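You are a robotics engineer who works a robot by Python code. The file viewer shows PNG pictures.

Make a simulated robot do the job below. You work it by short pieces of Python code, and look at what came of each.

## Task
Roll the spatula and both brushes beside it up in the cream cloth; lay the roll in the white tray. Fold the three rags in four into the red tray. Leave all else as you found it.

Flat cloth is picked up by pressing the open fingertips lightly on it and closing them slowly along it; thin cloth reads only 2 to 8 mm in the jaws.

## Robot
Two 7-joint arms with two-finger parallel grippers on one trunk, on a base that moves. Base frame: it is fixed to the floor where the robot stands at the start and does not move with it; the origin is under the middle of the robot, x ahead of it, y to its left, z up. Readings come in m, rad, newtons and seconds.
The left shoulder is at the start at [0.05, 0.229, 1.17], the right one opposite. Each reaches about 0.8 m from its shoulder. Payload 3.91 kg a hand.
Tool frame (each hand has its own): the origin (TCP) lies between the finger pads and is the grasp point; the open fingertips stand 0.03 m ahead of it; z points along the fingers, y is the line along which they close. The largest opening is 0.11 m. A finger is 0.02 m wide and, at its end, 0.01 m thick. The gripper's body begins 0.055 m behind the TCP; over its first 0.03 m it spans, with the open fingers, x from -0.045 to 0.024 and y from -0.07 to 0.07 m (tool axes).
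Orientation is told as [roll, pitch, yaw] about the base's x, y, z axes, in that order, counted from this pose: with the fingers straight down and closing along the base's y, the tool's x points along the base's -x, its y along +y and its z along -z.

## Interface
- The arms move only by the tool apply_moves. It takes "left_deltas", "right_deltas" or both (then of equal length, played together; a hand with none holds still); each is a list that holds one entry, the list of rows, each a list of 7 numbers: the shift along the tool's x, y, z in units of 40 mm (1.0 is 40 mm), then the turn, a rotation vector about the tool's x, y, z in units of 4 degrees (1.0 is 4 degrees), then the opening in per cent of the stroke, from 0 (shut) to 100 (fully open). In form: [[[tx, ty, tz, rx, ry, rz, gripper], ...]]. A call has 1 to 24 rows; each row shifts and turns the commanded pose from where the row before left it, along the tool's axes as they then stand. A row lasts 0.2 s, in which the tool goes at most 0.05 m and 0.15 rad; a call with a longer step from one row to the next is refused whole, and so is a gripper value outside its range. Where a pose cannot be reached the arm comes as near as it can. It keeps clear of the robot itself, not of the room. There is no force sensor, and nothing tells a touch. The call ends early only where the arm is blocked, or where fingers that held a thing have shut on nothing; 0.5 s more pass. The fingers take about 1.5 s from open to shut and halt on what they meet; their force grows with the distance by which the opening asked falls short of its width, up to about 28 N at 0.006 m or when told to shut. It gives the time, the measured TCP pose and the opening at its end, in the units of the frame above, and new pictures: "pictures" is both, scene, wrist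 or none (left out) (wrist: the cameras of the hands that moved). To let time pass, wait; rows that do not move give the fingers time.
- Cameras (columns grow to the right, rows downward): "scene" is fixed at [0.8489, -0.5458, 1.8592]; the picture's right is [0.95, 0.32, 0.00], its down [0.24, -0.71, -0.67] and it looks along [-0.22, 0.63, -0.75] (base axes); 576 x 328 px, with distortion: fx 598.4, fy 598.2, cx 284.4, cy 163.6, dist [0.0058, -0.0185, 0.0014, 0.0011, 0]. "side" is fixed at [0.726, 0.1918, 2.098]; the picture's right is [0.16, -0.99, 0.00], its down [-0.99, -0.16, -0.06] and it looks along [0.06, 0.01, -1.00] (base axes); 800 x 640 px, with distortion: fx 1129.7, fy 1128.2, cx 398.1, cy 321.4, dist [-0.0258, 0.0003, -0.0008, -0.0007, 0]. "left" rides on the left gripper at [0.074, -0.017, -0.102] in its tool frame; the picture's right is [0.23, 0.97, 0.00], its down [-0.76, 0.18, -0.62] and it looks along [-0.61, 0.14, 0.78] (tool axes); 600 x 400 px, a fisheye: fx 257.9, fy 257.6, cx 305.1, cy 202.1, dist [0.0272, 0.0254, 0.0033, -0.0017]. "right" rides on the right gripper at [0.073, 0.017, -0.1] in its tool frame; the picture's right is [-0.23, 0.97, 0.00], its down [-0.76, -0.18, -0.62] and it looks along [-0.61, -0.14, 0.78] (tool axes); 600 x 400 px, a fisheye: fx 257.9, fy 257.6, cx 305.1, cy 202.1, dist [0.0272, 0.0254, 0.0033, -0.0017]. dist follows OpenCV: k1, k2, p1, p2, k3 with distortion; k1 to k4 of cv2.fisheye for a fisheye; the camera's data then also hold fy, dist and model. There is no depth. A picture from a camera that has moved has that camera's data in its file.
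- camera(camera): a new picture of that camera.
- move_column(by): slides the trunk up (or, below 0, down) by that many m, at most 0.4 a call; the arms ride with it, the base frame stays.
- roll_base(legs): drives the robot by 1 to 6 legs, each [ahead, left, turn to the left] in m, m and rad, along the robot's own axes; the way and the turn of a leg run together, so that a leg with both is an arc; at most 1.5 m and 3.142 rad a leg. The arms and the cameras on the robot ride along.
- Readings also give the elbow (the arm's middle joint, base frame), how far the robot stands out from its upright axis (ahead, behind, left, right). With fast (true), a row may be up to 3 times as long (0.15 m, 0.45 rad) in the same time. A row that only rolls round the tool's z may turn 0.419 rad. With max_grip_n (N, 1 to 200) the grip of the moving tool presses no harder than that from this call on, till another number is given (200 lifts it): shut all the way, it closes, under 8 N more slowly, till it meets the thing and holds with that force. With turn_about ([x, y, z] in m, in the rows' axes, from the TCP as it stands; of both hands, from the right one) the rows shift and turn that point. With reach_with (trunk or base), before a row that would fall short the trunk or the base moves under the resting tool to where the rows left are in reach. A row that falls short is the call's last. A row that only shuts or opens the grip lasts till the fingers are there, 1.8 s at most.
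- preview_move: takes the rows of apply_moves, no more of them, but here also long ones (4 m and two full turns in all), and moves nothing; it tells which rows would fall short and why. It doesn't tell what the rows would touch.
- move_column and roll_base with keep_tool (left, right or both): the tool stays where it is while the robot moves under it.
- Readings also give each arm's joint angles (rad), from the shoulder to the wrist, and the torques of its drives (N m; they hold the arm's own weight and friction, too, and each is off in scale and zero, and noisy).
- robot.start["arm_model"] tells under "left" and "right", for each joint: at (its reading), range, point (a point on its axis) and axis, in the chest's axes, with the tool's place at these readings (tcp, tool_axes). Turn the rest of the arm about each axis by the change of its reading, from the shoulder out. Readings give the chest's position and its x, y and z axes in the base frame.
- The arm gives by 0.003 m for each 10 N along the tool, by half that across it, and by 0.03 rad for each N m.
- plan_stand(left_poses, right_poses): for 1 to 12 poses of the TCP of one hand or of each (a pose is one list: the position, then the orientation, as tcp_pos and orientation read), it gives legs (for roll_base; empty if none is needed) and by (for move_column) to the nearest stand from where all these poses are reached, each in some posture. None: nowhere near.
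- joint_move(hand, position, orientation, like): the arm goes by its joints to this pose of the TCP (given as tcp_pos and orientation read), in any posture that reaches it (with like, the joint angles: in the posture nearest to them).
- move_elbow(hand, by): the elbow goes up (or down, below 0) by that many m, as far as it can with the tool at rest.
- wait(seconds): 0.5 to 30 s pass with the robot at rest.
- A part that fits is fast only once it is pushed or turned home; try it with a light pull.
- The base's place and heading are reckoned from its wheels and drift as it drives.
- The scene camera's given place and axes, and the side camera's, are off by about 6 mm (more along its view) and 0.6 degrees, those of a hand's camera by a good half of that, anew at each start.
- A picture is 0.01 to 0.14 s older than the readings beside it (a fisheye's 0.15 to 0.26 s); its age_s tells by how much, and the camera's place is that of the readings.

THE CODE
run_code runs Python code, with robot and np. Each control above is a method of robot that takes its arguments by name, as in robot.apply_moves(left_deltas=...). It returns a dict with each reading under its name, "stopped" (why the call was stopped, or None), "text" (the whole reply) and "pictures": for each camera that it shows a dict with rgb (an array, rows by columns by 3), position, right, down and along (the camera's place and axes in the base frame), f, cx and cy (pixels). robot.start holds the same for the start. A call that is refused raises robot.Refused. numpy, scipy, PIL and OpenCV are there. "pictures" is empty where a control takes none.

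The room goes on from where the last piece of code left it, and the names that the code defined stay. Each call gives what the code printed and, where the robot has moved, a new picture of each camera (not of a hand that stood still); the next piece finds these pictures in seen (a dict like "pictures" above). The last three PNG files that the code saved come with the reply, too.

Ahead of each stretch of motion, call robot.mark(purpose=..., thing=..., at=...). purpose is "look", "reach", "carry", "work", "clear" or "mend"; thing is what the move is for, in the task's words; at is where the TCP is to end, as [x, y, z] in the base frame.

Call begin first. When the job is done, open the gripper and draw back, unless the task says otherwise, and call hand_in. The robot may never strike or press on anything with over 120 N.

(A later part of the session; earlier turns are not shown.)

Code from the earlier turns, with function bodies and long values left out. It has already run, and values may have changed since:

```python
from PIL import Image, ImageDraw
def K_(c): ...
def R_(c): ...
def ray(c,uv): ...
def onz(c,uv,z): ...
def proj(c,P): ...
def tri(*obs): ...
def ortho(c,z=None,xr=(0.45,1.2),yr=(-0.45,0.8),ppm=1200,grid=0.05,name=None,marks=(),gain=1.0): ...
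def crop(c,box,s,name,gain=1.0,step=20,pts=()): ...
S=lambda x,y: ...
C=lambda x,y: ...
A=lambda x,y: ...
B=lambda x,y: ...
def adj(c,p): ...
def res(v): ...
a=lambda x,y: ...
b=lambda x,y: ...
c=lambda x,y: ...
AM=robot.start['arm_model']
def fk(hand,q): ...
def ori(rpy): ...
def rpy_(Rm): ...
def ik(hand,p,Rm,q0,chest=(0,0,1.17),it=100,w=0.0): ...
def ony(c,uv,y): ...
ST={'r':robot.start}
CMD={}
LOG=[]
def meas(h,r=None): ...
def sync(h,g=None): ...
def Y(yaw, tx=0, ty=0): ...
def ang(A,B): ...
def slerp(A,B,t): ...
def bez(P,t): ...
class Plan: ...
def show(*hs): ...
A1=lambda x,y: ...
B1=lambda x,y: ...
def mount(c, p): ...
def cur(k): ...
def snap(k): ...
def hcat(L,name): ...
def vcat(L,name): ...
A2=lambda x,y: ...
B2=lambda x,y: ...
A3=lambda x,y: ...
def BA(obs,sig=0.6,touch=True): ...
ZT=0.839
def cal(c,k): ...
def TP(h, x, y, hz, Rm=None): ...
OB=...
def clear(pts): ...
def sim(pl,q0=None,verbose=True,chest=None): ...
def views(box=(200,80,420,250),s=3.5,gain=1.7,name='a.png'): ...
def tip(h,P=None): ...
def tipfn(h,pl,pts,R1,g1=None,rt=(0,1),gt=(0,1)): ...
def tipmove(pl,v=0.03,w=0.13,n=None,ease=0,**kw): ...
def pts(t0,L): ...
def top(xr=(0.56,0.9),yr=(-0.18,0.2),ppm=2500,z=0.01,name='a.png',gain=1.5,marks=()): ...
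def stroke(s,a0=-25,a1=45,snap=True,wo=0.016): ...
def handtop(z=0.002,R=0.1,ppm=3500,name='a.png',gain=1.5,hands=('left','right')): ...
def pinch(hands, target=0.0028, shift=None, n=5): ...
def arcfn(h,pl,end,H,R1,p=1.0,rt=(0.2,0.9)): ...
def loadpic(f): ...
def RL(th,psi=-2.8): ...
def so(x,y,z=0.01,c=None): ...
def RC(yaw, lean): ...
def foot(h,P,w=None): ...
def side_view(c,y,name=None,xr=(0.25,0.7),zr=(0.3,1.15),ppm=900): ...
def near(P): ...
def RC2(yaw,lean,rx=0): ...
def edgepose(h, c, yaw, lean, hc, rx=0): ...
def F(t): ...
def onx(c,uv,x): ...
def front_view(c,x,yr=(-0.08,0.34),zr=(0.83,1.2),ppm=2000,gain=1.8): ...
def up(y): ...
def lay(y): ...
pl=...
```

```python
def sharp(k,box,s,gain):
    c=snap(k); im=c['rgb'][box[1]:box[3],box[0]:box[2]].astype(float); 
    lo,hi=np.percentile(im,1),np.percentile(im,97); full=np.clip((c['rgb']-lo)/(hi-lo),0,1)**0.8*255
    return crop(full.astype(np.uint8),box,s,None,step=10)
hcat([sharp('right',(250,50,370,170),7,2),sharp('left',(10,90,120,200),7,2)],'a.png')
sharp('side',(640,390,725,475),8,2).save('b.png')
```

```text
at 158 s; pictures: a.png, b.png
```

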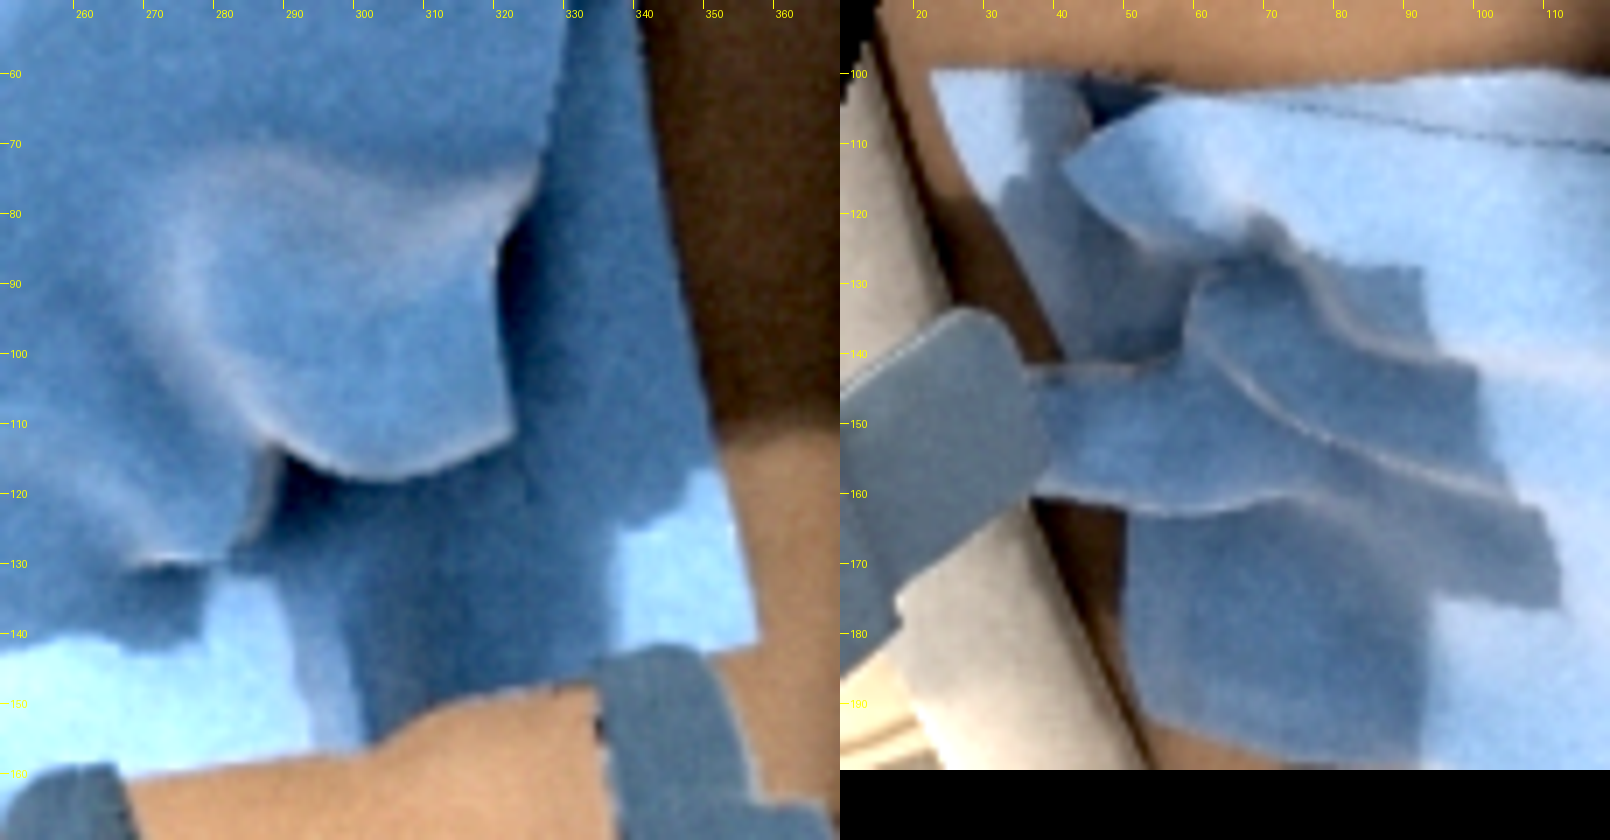

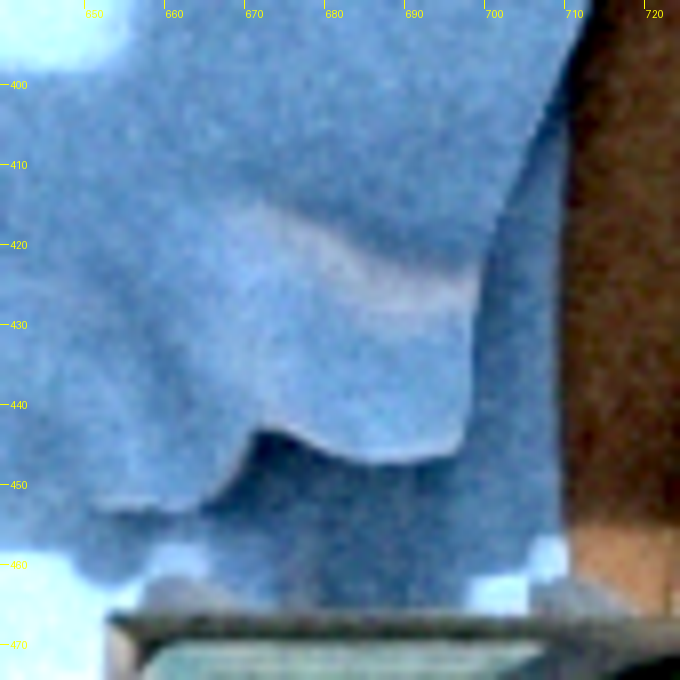

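```python
import inspect
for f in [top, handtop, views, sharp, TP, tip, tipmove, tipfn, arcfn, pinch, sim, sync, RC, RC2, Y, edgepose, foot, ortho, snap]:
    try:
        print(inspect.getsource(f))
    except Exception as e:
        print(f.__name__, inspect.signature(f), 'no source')
print(CMD)
```

```text
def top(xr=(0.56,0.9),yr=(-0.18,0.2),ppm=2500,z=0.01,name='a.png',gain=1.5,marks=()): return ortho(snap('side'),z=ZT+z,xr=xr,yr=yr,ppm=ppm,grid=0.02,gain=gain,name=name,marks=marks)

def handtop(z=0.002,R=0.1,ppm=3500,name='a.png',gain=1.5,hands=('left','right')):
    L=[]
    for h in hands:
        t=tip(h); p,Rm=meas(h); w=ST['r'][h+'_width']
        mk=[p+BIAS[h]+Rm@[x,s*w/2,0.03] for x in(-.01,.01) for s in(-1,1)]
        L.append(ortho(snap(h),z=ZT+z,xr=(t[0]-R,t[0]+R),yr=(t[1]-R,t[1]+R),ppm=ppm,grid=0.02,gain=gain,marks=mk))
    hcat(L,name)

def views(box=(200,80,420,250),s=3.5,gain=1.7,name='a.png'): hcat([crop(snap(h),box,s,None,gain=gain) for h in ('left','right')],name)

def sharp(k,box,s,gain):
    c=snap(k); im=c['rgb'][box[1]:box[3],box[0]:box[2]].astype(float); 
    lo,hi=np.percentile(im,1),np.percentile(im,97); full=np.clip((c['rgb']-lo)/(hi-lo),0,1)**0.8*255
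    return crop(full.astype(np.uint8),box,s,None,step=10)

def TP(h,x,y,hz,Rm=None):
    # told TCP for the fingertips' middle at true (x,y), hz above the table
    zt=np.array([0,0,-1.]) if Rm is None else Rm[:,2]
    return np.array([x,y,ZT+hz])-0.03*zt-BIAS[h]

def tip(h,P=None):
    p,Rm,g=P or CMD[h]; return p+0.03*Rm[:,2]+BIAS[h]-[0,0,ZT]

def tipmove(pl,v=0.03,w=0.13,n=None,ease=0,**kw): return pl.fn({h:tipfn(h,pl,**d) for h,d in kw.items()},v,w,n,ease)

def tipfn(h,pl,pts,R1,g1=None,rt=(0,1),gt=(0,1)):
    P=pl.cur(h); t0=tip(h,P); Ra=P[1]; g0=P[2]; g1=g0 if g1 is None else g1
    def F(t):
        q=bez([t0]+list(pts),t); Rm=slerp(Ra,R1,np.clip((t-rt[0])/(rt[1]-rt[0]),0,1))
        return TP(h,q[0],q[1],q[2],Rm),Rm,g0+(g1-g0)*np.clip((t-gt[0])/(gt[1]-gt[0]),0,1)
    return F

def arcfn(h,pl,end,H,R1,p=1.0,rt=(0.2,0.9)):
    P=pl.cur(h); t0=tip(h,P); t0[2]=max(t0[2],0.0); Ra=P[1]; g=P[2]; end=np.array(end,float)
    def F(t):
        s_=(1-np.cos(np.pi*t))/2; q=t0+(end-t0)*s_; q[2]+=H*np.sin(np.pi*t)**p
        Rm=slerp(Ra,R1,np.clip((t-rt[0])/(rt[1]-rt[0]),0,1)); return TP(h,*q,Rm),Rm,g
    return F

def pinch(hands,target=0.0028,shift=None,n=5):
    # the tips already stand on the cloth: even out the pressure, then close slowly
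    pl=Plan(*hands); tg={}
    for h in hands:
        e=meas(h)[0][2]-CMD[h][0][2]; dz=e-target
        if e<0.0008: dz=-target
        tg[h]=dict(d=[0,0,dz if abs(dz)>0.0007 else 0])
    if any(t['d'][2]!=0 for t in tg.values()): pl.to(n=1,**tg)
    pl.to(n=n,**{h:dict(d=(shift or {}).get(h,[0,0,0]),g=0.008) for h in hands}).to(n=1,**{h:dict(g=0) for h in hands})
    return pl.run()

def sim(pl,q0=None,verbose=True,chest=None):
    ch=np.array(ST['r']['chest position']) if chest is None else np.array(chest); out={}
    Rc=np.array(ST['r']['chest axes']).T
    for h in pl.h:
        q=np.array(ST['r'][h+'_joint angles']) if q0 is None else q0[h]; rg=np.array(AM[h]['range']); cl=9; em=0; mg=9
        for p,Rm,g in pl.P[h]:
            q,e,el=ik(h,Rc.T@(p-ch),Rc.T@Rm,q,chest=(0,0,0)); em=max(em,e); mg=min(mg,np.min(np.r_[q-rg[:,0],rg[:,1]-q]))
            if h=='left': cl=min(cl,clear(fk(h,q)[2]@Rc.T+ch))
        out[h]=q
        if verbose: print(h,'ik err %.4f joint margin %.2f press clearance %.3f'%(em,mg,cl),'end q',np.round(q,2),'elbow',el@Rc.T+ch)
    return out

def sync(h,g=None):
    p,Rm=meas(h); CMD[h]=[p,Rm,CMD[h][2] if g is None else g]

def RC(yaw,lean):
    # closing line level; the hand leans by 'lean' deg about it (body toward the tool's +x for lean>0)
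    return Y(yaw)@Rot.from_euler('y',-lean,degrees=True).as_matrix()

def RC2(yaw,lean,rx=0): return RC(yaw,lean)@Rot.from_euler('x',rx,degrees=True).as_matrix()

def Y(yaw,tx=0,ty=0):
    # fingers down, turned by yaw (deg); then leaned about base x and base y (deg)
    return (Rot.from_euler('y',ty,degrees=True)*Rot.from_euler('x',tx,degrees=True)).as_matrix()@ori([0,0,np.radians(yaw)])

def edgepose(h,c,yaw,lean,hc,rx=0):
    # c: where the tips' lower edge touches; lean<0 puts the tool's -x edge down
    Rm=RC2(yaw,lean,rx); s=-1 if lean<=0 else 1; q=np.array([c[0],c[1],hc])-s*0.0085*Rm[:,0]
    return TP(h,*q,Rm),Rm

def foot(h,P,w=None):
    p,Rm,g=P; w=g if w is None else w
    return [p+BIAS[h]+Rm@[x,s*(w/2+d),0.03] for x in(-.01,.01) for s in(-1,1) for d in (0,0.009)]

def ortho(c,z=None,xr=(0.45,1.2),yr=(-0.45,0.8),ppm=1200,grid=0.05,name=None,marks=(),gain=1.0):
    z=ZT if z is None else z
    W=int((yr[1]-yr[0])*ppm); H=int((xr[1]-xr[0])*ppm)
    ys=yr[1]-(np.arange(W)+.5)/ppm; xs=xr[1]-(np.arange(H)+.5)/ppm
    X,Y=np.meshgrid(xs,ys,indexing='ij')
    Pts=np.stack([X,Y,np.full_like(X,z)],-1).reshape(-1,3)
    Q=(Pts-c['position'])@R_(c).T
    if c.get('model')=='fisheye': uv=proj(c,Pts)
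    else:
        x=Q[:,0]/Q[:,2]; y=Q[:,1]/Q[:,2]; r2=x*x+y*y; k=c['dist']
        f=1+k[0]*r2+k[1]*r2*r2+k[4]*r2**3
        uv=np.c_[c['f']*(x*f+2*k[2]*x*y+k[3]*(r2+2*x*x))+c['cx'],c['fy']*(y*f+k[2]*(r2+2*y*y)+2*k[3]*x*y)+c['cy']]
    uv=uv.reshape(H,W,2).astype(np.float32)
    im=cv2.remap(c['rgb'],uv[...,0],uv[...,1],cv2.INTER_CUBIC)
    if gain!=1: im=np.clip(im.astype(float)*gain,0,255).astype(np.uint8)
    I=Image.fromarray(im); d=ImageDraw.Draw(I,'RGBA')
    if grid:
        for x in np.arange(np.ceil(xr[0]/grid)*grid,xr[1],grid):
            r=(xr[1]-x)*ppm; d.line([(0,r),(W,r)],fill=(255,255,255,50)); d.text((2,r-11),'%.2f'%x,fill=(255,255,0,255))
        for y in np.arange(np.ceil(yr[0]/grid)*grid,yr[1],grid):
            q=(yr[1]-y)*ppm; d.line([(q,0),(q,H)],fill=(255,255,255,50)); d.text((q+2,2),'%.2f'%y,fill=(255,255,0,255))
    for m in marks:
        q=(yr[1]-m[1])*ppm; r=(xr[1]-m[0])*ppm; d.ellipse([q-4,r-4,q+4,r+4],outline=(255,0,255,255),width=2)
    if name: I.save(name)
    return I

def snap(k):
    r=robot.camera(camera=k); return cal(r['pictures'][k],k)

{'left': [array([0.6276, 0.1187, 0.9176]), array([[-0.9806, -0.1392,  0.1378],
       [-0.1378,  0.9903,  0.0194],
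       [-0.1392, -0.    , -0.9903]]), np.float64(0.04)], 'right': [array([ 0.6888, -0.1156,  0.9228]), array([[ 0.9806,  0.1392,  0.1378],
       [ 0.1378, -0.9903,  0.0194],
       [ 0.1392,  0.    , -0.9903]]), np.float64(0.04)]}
at 158 s; pictures: none, as the robot has not moved
```

```python
top(xr=(0.54,1.12),yr=(-0.32,0.55),ppm=1400,name='a.png')
views(name='b.png')
Image.fromarray(snap('scene')['rgb']).resize((1152,656)).save('c.png')
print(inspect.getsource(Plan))
```

```text
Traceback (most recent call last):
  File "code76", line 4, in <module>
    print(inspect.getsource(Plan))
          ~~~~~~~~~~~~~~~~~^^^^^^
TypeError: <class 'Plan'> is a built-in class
at 158 s; pictures: a.png, b.png, c.png
```

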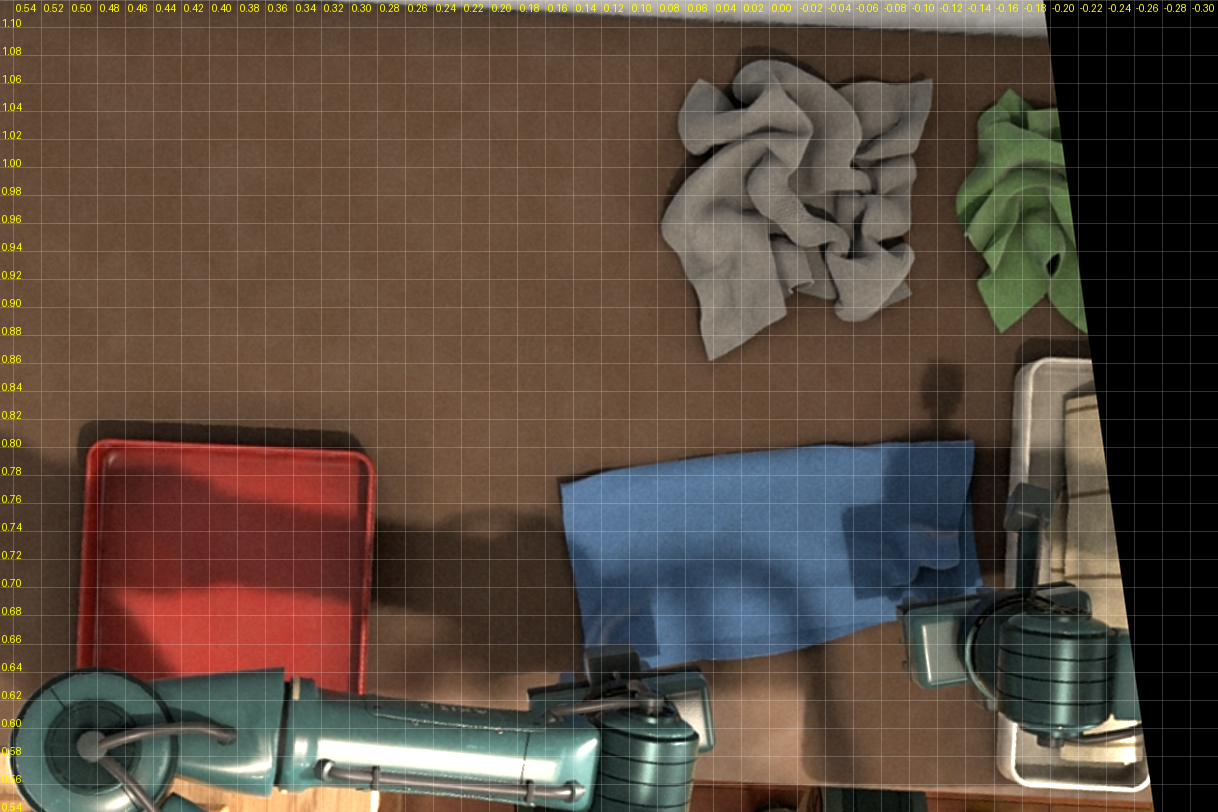

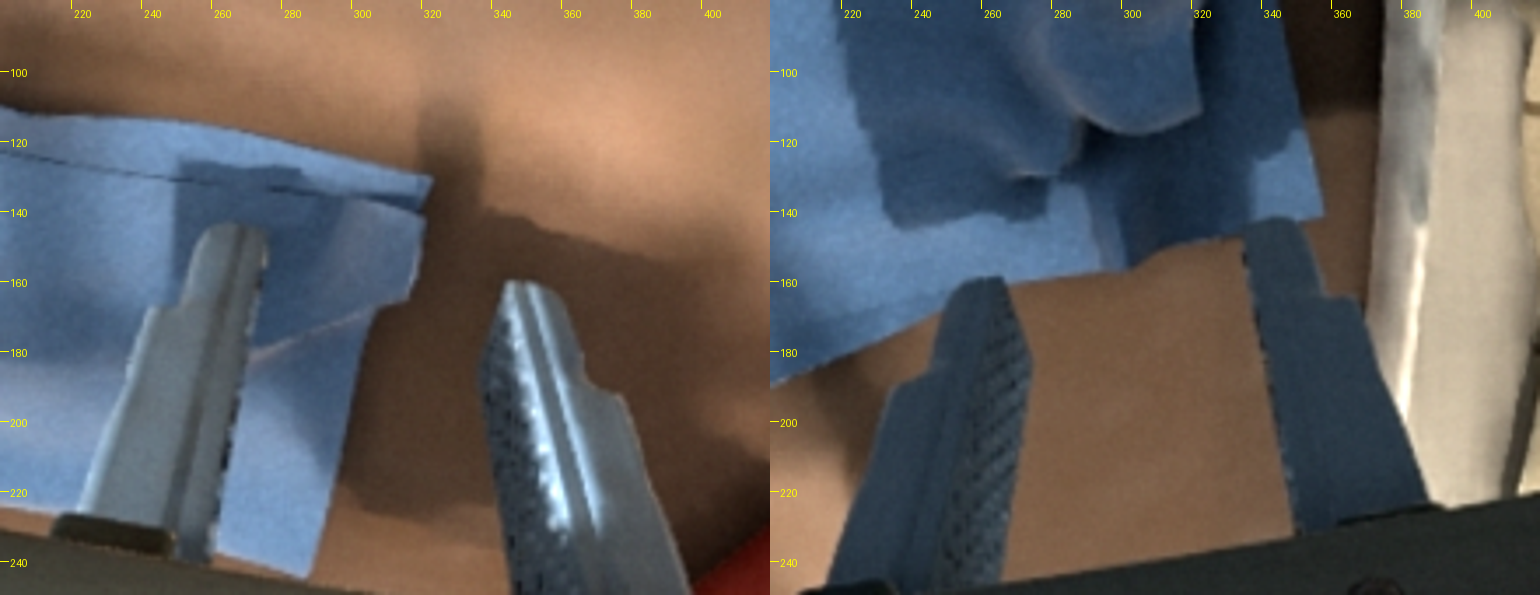

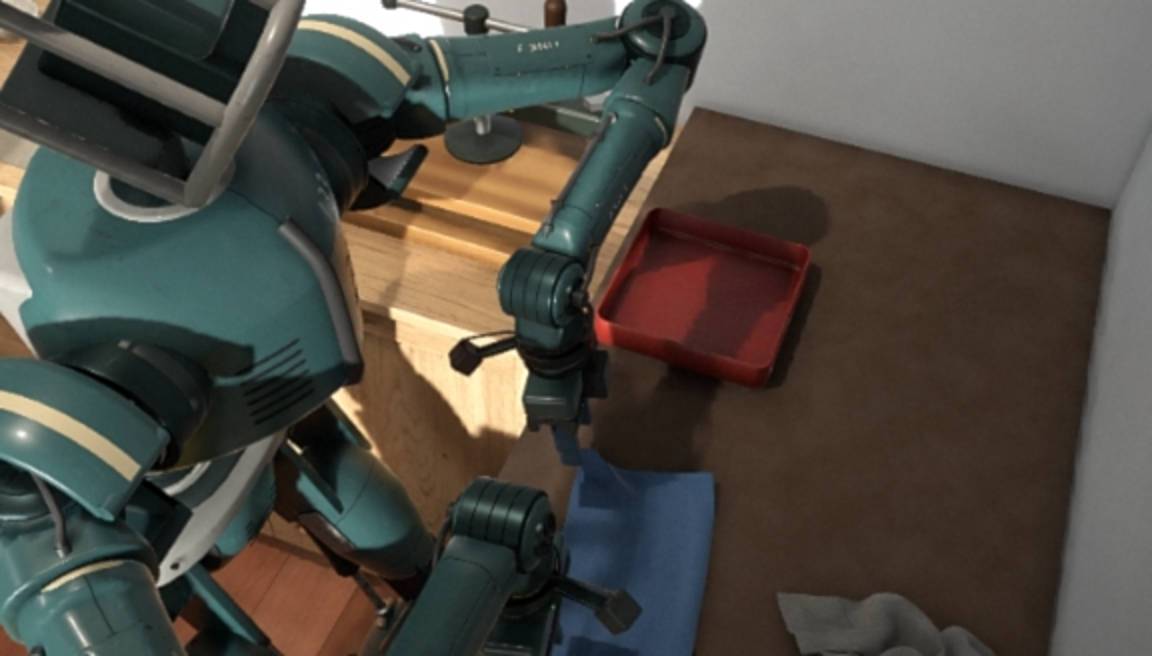

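```python
a=sharp('scene',(255,190,375,328),7,1); a.save('a.png')
hcat([sharp('left',(150,60,420,280),3,1),sharp('right',(150,0,420,220),3,1)],'b.png')
top(xr=(0.58,0.84),yr=(-0.2,0.2),ppm=3200,name='c.png',gain=2.0)
```

```text
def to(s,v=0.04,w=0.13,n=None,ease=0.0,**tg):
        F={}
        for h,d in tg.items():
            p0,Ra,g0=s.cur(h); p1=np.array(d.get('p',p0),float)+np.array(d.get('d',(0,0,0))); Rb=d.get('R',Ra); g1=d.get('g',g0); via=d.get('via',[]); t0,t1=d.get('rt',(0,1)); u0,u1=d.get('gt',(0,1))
at 158 s; pictures: a.png, b.png, c.png
```

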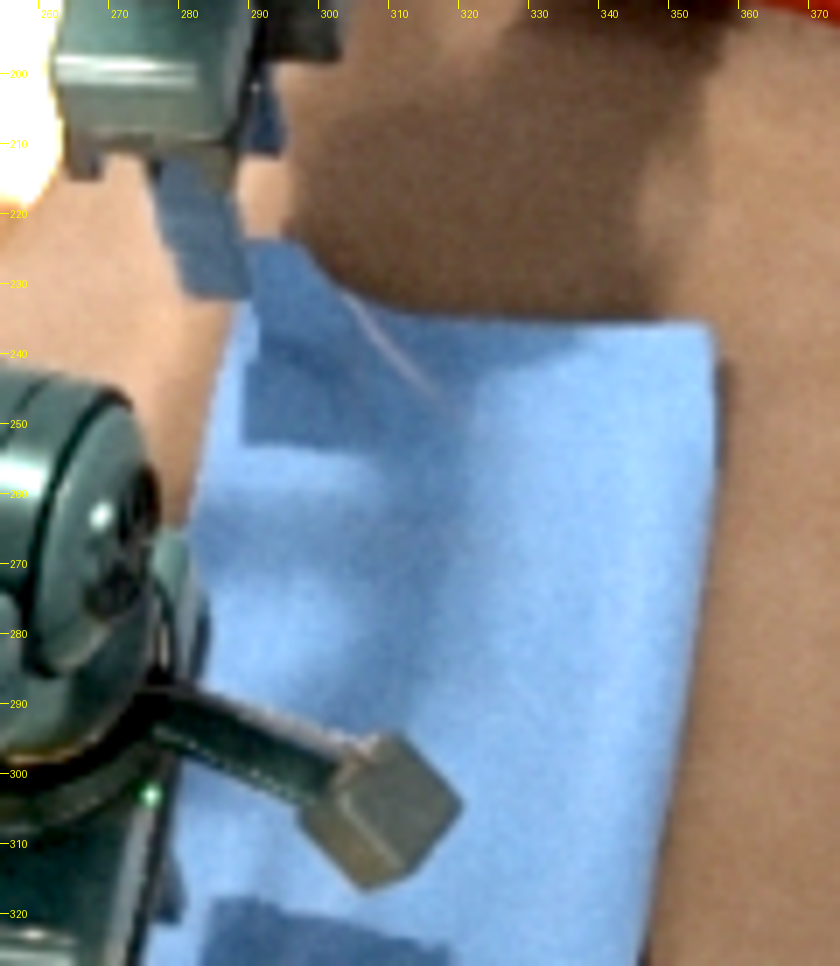

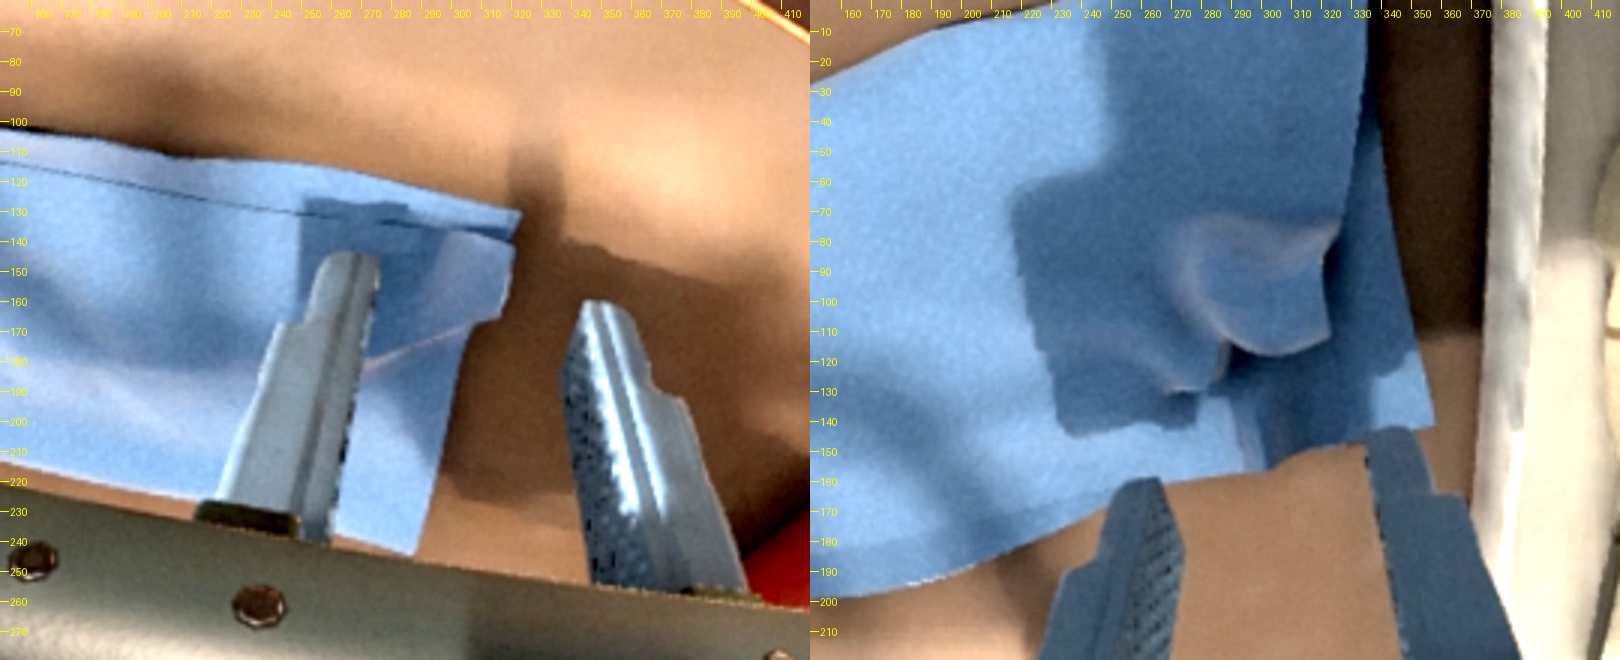

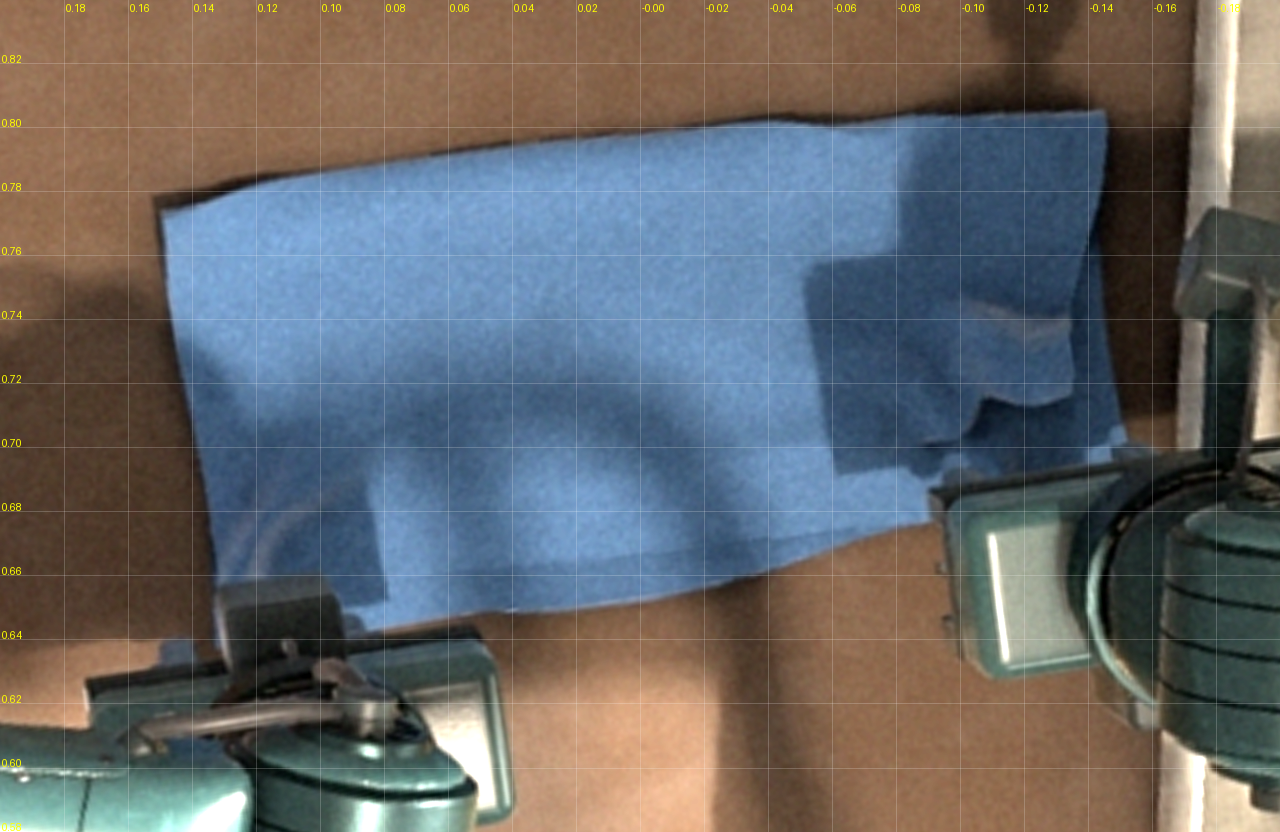

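```python
cS=snap('side'); cR=snap('right'); cL=snap('left'); cC=snap('scene')
def sp(x,y,z=0.01): return proj(cS,np.array([[x,y,ZT+z]]))[0]
for nm,xy,uv in [('tip',(0.717,-0.1355),(323,110)),('kink',(0.740,-0.136),(327,75)),('notch',(0.715,-0.107),(288,112)),('low',(0.7125,-0.12),(305,117)),('n2',(0.70,-0.09),(270,130)),('n3',(0.703,-0.10),(283,128))]:
    r=tri((cS,sp(*xy)),(cR,uv)); print(nm,r)
a=sharp('right',(230,50,380,180),8,1); a.save('a.png')
u=sp(0.72,-0.12); b=sharp('side',(int(u[0])-40,int(u[1])-40,int(u[0])+40,int(u[1])+40),11,1); b.save('b.png')
Image.fromarray(np.clip(cL['rgb']*1.5,0,255).astype(np.uint8)).resize((1500,1000),Image.BICUBIC).save('c.png')
```

```text
tip (array([ 0.718 , -0.128 ,  0.8757]), [0.0007243134519891579, 0.000724313451989174])
kink (array([ 0.7398, -0.1317,  0.8655]), [0.00013529192390631108, 0.00013529192390640313])
notch (array([ 0.7156, -0.104 ,  0.8603]), [0.0004847366534175485, 0.0004847366534176338])
low (array([ 0.7129, -0.1155,  0.8665]), [5.014548990098987e-05, 5.0145489900877354e-05])
n2 (array([ 0.7012, -0.0886,  0.8524]), [0.001233493809992454, 0.00123349380999257])
n3 (array([ 0.7034, -0.0984,  0.855 ]), [0.0002627812809009472, 0.00026278128090080307])
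at 158 s; pictures: a.png, b.png, c.png
```

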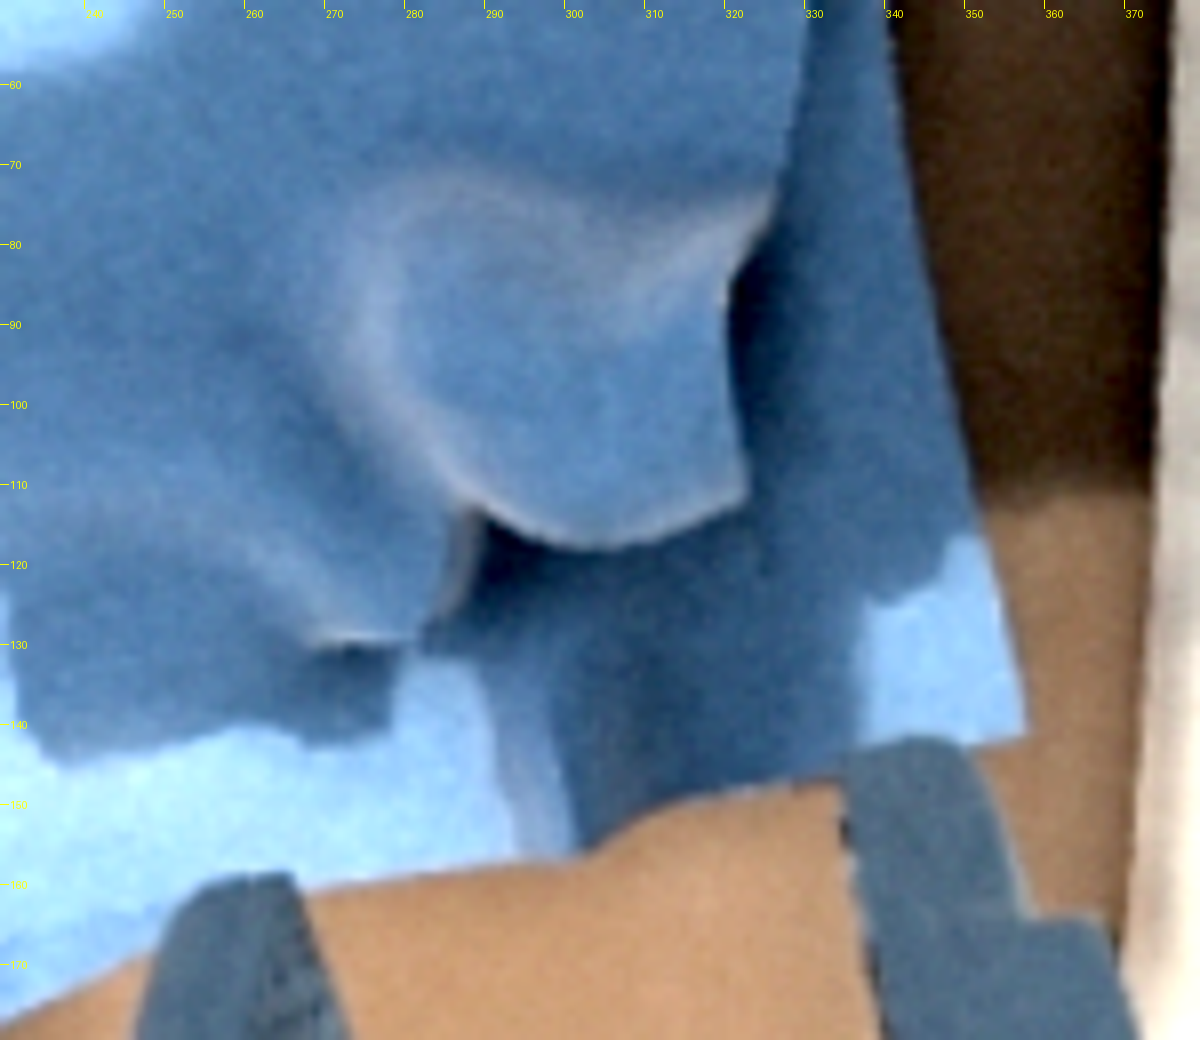

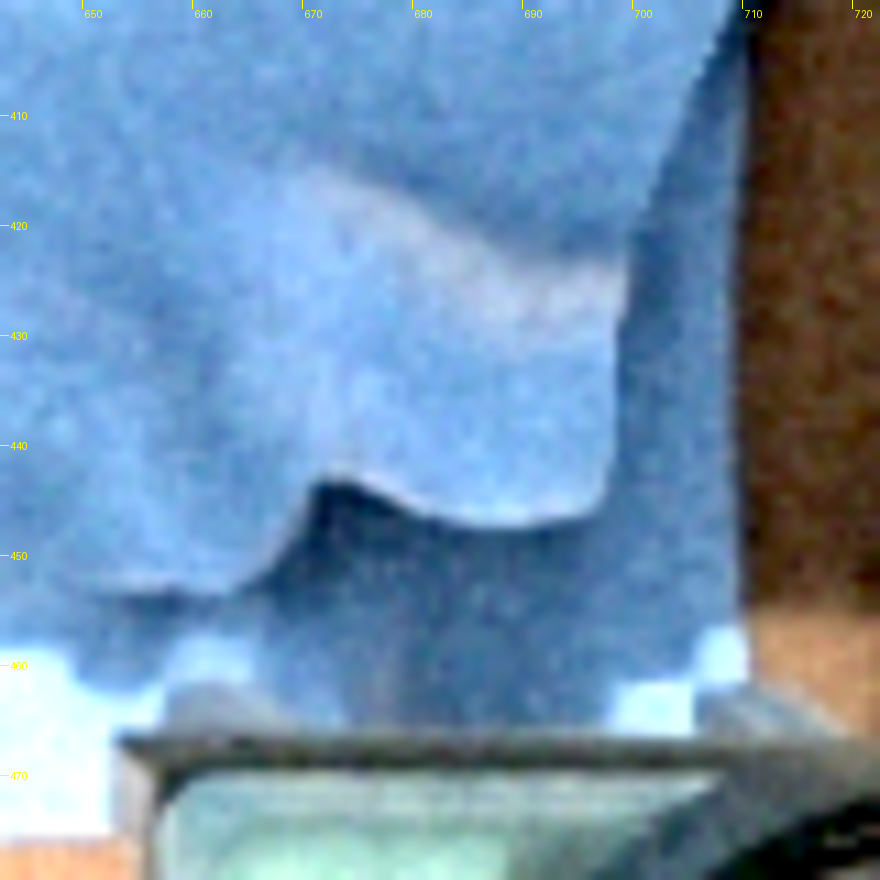

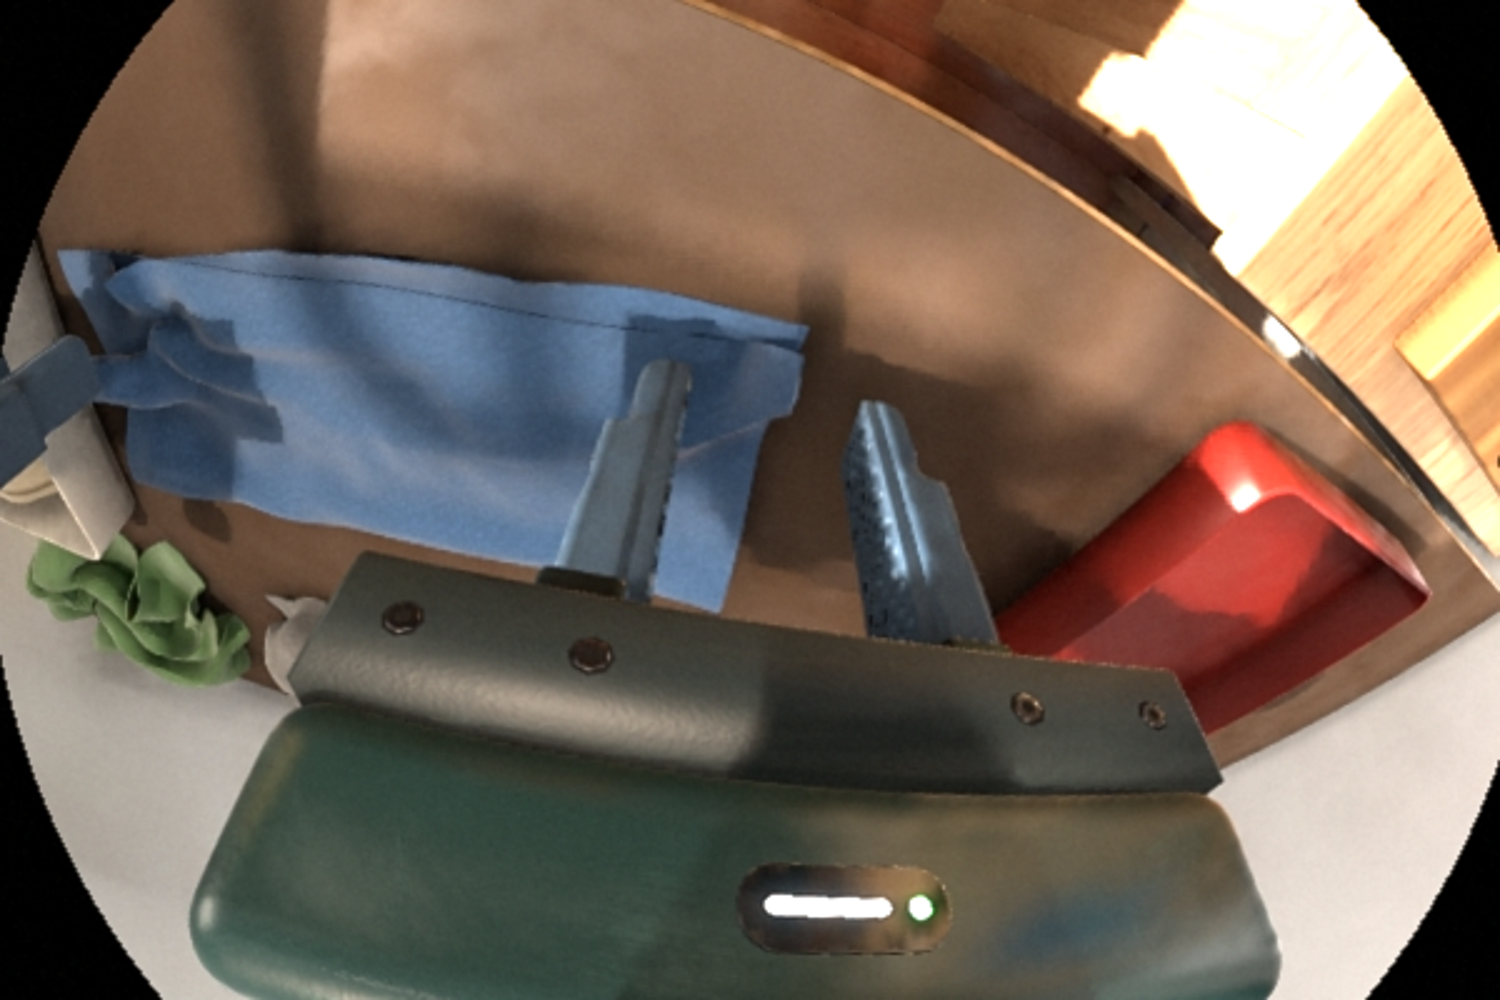

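```python
r=ST['r']; print({k:v for k,v in r.items() if k not in('pictures','text')})
top(xr=(0.56,0.85),yr=(0.25,0.54),ppm=3000,z=0.04,name='a.png',gain=1.8)
```

```text
{'stopped': None, 't': 158.2, 'left_tcp_pos': [0.6275, 0.12, 0.9179], 'left_orientation': [-0.004, -0.14, 0.143], 'left_width': 0.0401, 'left_joint angles': [1.532, 0.733, -1.808, 2.4, 1.218, -1.45, 1.85], 'left_joint torques': [8.97, -0.3, 4.08, 0.63, 0.0, -0.19, 0.0], 'left_elbow': [0.6161, 0.413, 1.156], 'right_tcp_pos': [0.6877, -0.1153, 0.9231], 'right_orientation': [-0.005, 0.143, -3.004], 'right_width': 0.0405, 'right_joint angles': [1.492, 0.675, -1.703, 2.183, -1.868, 1.428, 1.401], 'right_joint torques': [9.59, 0.85, 5.54, 0.65, -0.23, 0.15, 0.03], 'right_elbow': [0.6261, -0.416, 1.1481], "left joints allow a turn about the tool's z of": [5.061, -1.222], "right joints allow a turn about the tool's z of": [1.92, -4.363], 'trunk travel left (down, up)': [-0.391, 0.112], 'robot x, y, heading': [0.3238, -0.0104, -0.004], 'stands out': [0.45, 0.3, 0.48, 0.47], 'chest position': [0.3232, -0.0091, 1.1706], 'chest axes': [[1.0, -0.0005, -0.0001], [0.0005, 1.0, 0.0001], [0.0001, -0.0001, 1.0]]}
at 158 s; pictures: a.png
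```

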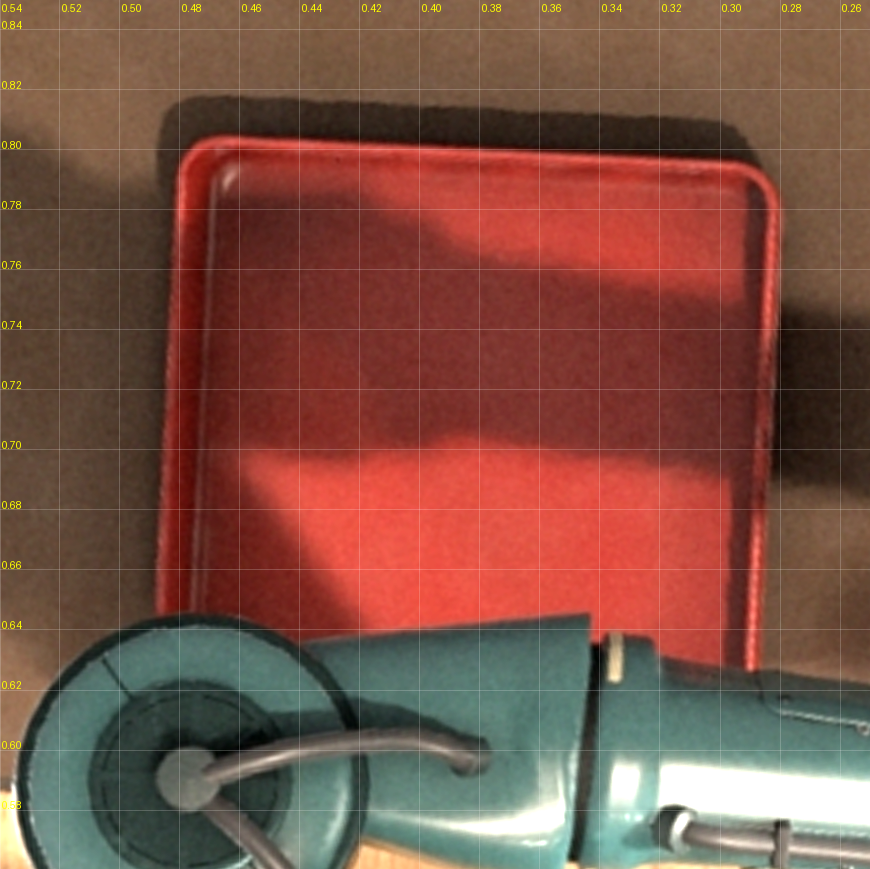

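```python
print(OB)
def carryB(pl,c,yaw0,end=(0.700,0.447),hend=0.012,yaw1=-2.5):
    tipmove(pl,left=dict(pts=[[c[0],c[1]+0.01,0.13],[c[0]-0.005,c[1]+0.08,0.16],[0.712,0.20,0.15]],R1=Y((yaw0+yaw1)/2)),v=0.035)
    tipmove(pl,left=dict(pts=[[0.704,0.30,0.135],[0.702,0.39,0.085],[end[0],end[1],0.04]],R1=Y(yaw1)),v=0.03)
    tipmove(pl,left=dict(pts=[[end[0],end[1],hend]],R1=Y(yaw1)),v=0.02)
    return pl
for dz in (0,0.05,0.08,0.11):
  for dx in (0,0.04):
    pl=Plan('left'); tipmove(pl,left=dict(pts=[[0.727,-0.004,0.0]],R1=Y(8)))
    carryB(pl,(0.727,-0.004),8)
    print(dz,dx,end=' '); sim(pl,chest=np.array(ST['r']['chest position'])+[dx,0,dz])
```

```text
[(array([0.474, 0.518, 1.07 ]), 0.013), (array([0.474 , 0.518 , 1.0795]), 0.013), (array([0.474, 0.518, 1.089]), 0.013), (array([0.474 , 0.518 , 1.0985]), 0.013), (array([0.474, 0.518, 1.108]), 0.013), (array([0.27 , 0.52 , 1.066]), 0.007), (array([0.2855, 0.52  , 1.066 ]), 0.007), (array([0.301, 0.52 , 1.066]), 0.007), (array([0.3165, 0.52  , 1.066 ]), 0.007), (array([0.332, 0.52 , 1.066]), 0.007), (array([0.3475, 0.52  , 1.066 ]), 0.007), (array([0.363, 0.52 , 1.066]), 0.007), (array([0.3785, 0.52  , 1.066 ]), 0.007), (array([0.394, 0.52 , 1.066]), 0.007), (array([0.4095, 0.52  , 1.066 ]), 0.007), (array([0.425, 0.52 , 1.066]), 0.007), (array([0.4405, 0.52  , 1.066 ]), 0.007), (array([0.456, 0.52 , 1.066]), 0.007), (array([0.4715, 0.52  , 1.066 ]), 0.007), (array([0.487, 0.52 , 1.066]), 0.007), (array([0.375, 0.522, 1.075]), 0.022)]
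0 0 left ik err 0.0001 joint margin 0.12 press clearance -0.029 end q [ 1.43  1.47 -1.75  1.8   1.48 -1.26  0.31] elbow [0.4235 0.5262 1.16  ]
0 0.04 left ik err 0.0119 joint margin 0.02 press clearance -0.028 end q [ 1.42  1.59 -1.76  1.94  1.45 -1.25  0.32] elbow [0.4264 0.5301 1.1649]
0.05 0 left ik err 0.0001 joint margin 0.18 press clearance 0.006 end q [ 1.36  1.41 -1.83  1.73  1.45 -1.12  0.31] elbow [0.44   0.5226 1.2015]
0.05 0.04 left ik err 0.0001 joint margin 0.06 press clearance 0.011 end q [ 1.37  1.52 -1.87  1.87  1.4  -1.1   0.34] elbow [0.4454 0.5286 1.2081]
0.08 0 left ik err 0.0001 joint margin 0.23 press clearance 0.026 end q [ 1.33  1.36 -1.88  1.68  1.45 -1.03  0.32] elbow [0.4523 0.5191 1.2246]
0.08 0.04 left ik err 0.0001 joint margin 0.12 press clearance 0.032 end q [ 1.33  1.47 -1.93  1.81  1.39 -1.    0.35] elbow [0.4596 0.5265 1.2323]
0.11 0 left ik err 0.0001 joint margin 0.29 press clearance 0.044 end q [ 1.28  1.31 -1.93  1.62  1.45 -0.94  0.32] elbow [0.4659 0.5143 1.2461]
0.11 0.04 left ik err 0.0001 joint margin 0.18 press clearance 0.052 end q [ 1.3   1.41 -1.98  1.75  1.38 -0.91  0.37] elbow [0.4757 0.5231 1.255 ]
at 158 s; pictures: none, as the robot has not moved
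```

```python
def elbow_q(h,q,by):
    q=np.array(q,float); t0,R0,pts,_=fk(h,q); z0=pts[3][2]
    for k in range(400):
        t,Rc,pts,axs=fk(h,q)
        if abs(pts[3][2]-z0-by)<1e-3: break
        J=np.vstack([np.cross(axs,t-pts).T,0.3*axs.T]); nv=np.linalg.svd(J)[2][-1]
        dz=(fk(h,q+1e-3*nv)[2][3][2]-pts[3][2])/1e-3
        q=q+nv*np.clip((z0+by-pts[3][2])/dz,-0.02,0.02)
        q=ik(h,t0,R0,q,chest=(0,0,0))[0]
    return q
print(AM['left']['range'])
pl0=Plan('left'); tipmove(pl0,left=dict(pts=[[0.727,-0.004,0.0]],R1=Y(8))); q1=sim(pl0)['left']
for by in (0.06,0.08,0.10,0.12):
    q0=elbow_q('left',ST['r']['left_joint angles'],by); print(by,np.round(q0,2))
    pl=Plan('left'); tipmove(pl,left=dict(pts=[[0.727,-0.004,0.0]],R1=Y(8)))
    carryB(pl,(0.727,-0.004),8); sim(pl,q0={'left':q0})
print([ (np.round(l['left_elbow'],3).tolist(),round(l['chest position'][2],3)) for l in LOG[::4]])
```

```text
[[-1.15192, 2.96706], [-0.40143, 2.56563], [-2.56563, 2.56563], [0.03491, 2.51327], [-2.86234, 2.86234], [-2.00713, 2.00713], [-3.00197, 3.00197]]
left ik err 0.0001 joint margin 0.12 press clearance 0.110 end q [ 1.42  0.28 -1.76  1.7   1.39 -1.37  1.6 ] elbow [0.6727 0.2853 1.12  ]
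0.06 [ 1.79  0.66 -2.06  2.4   1.28 -1.25  1.92]
left ik err 0.0001 joint margin 0.12 press clearance -0.021 end q [ 1.73  1.46 -2.07  1.8   1.51 -1.23  0.31] elbow [0.4267 0.5258 1.1693]
0.08 [ 1.87  0.62 -2.14  2.4   1.3  -1.17  1.94]
left ik err 0.0001 joint margin 0.12 press clearance -0.018 end q [ 1.82  1.45 -2.17  1.8   1.52 -1.22  0.31] elbow [0.4279 0.5256 1.1727]
0.1 [ 1.94  0.58 -2.22  2.4   1.31 -1.1   1.96]
left ik err 0.0001 joint margin 0.12 press clearance -0.015 end q [ 1.91  1.44 -2.27  1.8   1.53 -1.2   0.31] elbow [0.4293 0.5253 1.1765]
0.12 [ 2.01  0.53 -2.29  2.4   1.33 -1.02  1.99]
left ik err 0.0001 joint margin 0.12 press clearance -0.011 end q [ 2.    1.43 -2.37  1.8   1.54 -1.19  0.31] elbow [0.431  0.5249 1.1809]
[([0.293, 0.422, 1.187], 1.171), ([0.6, 0.432, 1.153], 1.172), ([0.595, 0.433, 1.127], 1.17), ([0.611, 0.415, 1.123], 1.171), ([0.609, 0.414, 1.115], 1.171), ([0.655, 0.342, 1.123], 1.171), ([0.618, 0.409, 1.14], 1.168), ([0.595, 0.437, 1.18], 1.171), ([0.636, 0.385, 1.159], 1.171), ([0.64, 0.376, 1.137], 1.171), ([0.558, 0.47, 1.162], 1.172), ([0.593, 0.439, 1.178], 1.171), ([0.625, 0.4, 1.14], 1.169)]
at 158 s; pictures: none, as the robot has not moved
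```

```python
robot.mark(purpose='work',thing='blue rag',at=TP('right',0.708,-0.130,0.001).round(3).tolist())
pl=Plan('right')
tipmove(pl,right=dict(pts=[[0.735,-0.104,0.062],[0.757,-0.10,0.045],[0.750,-0.104,0.012]],R1=Y(-172),g1=0.014,gt=(0,0.7)),v=0.03)
tipmove(pl,right=dict(pts=[[0.735,-0.114,0.006],[0.708,-0.129,0.003]],R1=Y(-172)),v=0.016)
tipmove(pl,right=dict(pts=[[0.706,-0.130,0.000]],R1=Y(-172)),n=1)
sim(pl); pl.run()
a=sharp('right',(200,50,420,250),4,1)
robot.mark(purpose='reach',thing='blue rag',at=TP('left',0.727,-0.006,0.0).round(3).tolist())
pl=Plan('left','right')
tipmove(pl,right=dict(pts=[[0.706,-0.130,0.07],[0.74,-0.17,0.095],[0.80,-0.225,0.085]],R1=Y(-180),g1=0.03,gt=(0.3,1)),left=dict(pts=[[0.635,0.12,0.06],[0.70,0.10,0.06],[0.727,-0.006,0.06],[0.727,-0.006,0.03]],R1=Y(8),g1=0.038),v=0.035,ease=0.5)
sim(pl); pl.run()
hcat([a,sharp('right',(200,150,420,350),4,1)],'a.png')
top(xr=(0.58,0.84),yr=(-0.2,0.2),ppm=3200,name='b.png',gain=2.0)
handtop(z=0.004,R=0.17,ppm=2800,name='c.png',hands=('left',))
```

```text
right ik err 0.0001 joint margin 0.34 press clearance 9.000 end q [ 1.41  0.66 -1.75  1.98 -1.8   1.37  1.21] elbow [ 0.6261 -0.4126  1.1254]
t160.3 right tcp [ 0.7093 -0.1301  0.8732] err mm [0.4 0.9 2.1] ang 0.005 w 0.0143 elbow [0.6249, -0.413, 1.1231] tq [8.86, 1.11, 4.04, 1.38] q [1.395, 0.661, -1.726, 1.977, -1.808, 1.386, 1.213] chest z 1.1707
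left ik err 0.0001 joint margin 0.12 press clearance 0.110 end q [ 1.47  0.28 -1.73  1.73  1.45 -1.41  1.61] elbow [0.6748 0.2861 1.1378]
right ik err 0.0001 joint margin 0.49 press clearance 9.000 end q [ 1.55  0.81 -1.61  1.71 -1.6   1.51  0.9 ] elbow [ 0.6014 -0.4483  1.1642]
t162.3 left tcp [ 0.725  -0.0045  0.8957] err mm [-0.7  1.2 -0.2] ang 0.003 w 0.0401 elbow [0.6747, 0.287, 1.1389] tq [13.09, 0.62, 5.58, 0.34] q [1.487, 0.281, -1.735, 1.737, 1.457, -1.4, 1.611] chest z 1.1675
t162.3 right tcp [ 0.8026 -0.2259  0.9568] err mm [-0.3  0.1  0.7] ang 0.008 w 0.031 elbow [0.6022, -0.448, 1.1651] tq [12.25, 1.54, 5.84, 0.47] q [1.564, 0.805, -1.627, 1.707, -1.583, 1.517, 0.897] chest z 1.1675
at 162 s; pictures: scene, right, left, side, a.png, b.png, c.png
```

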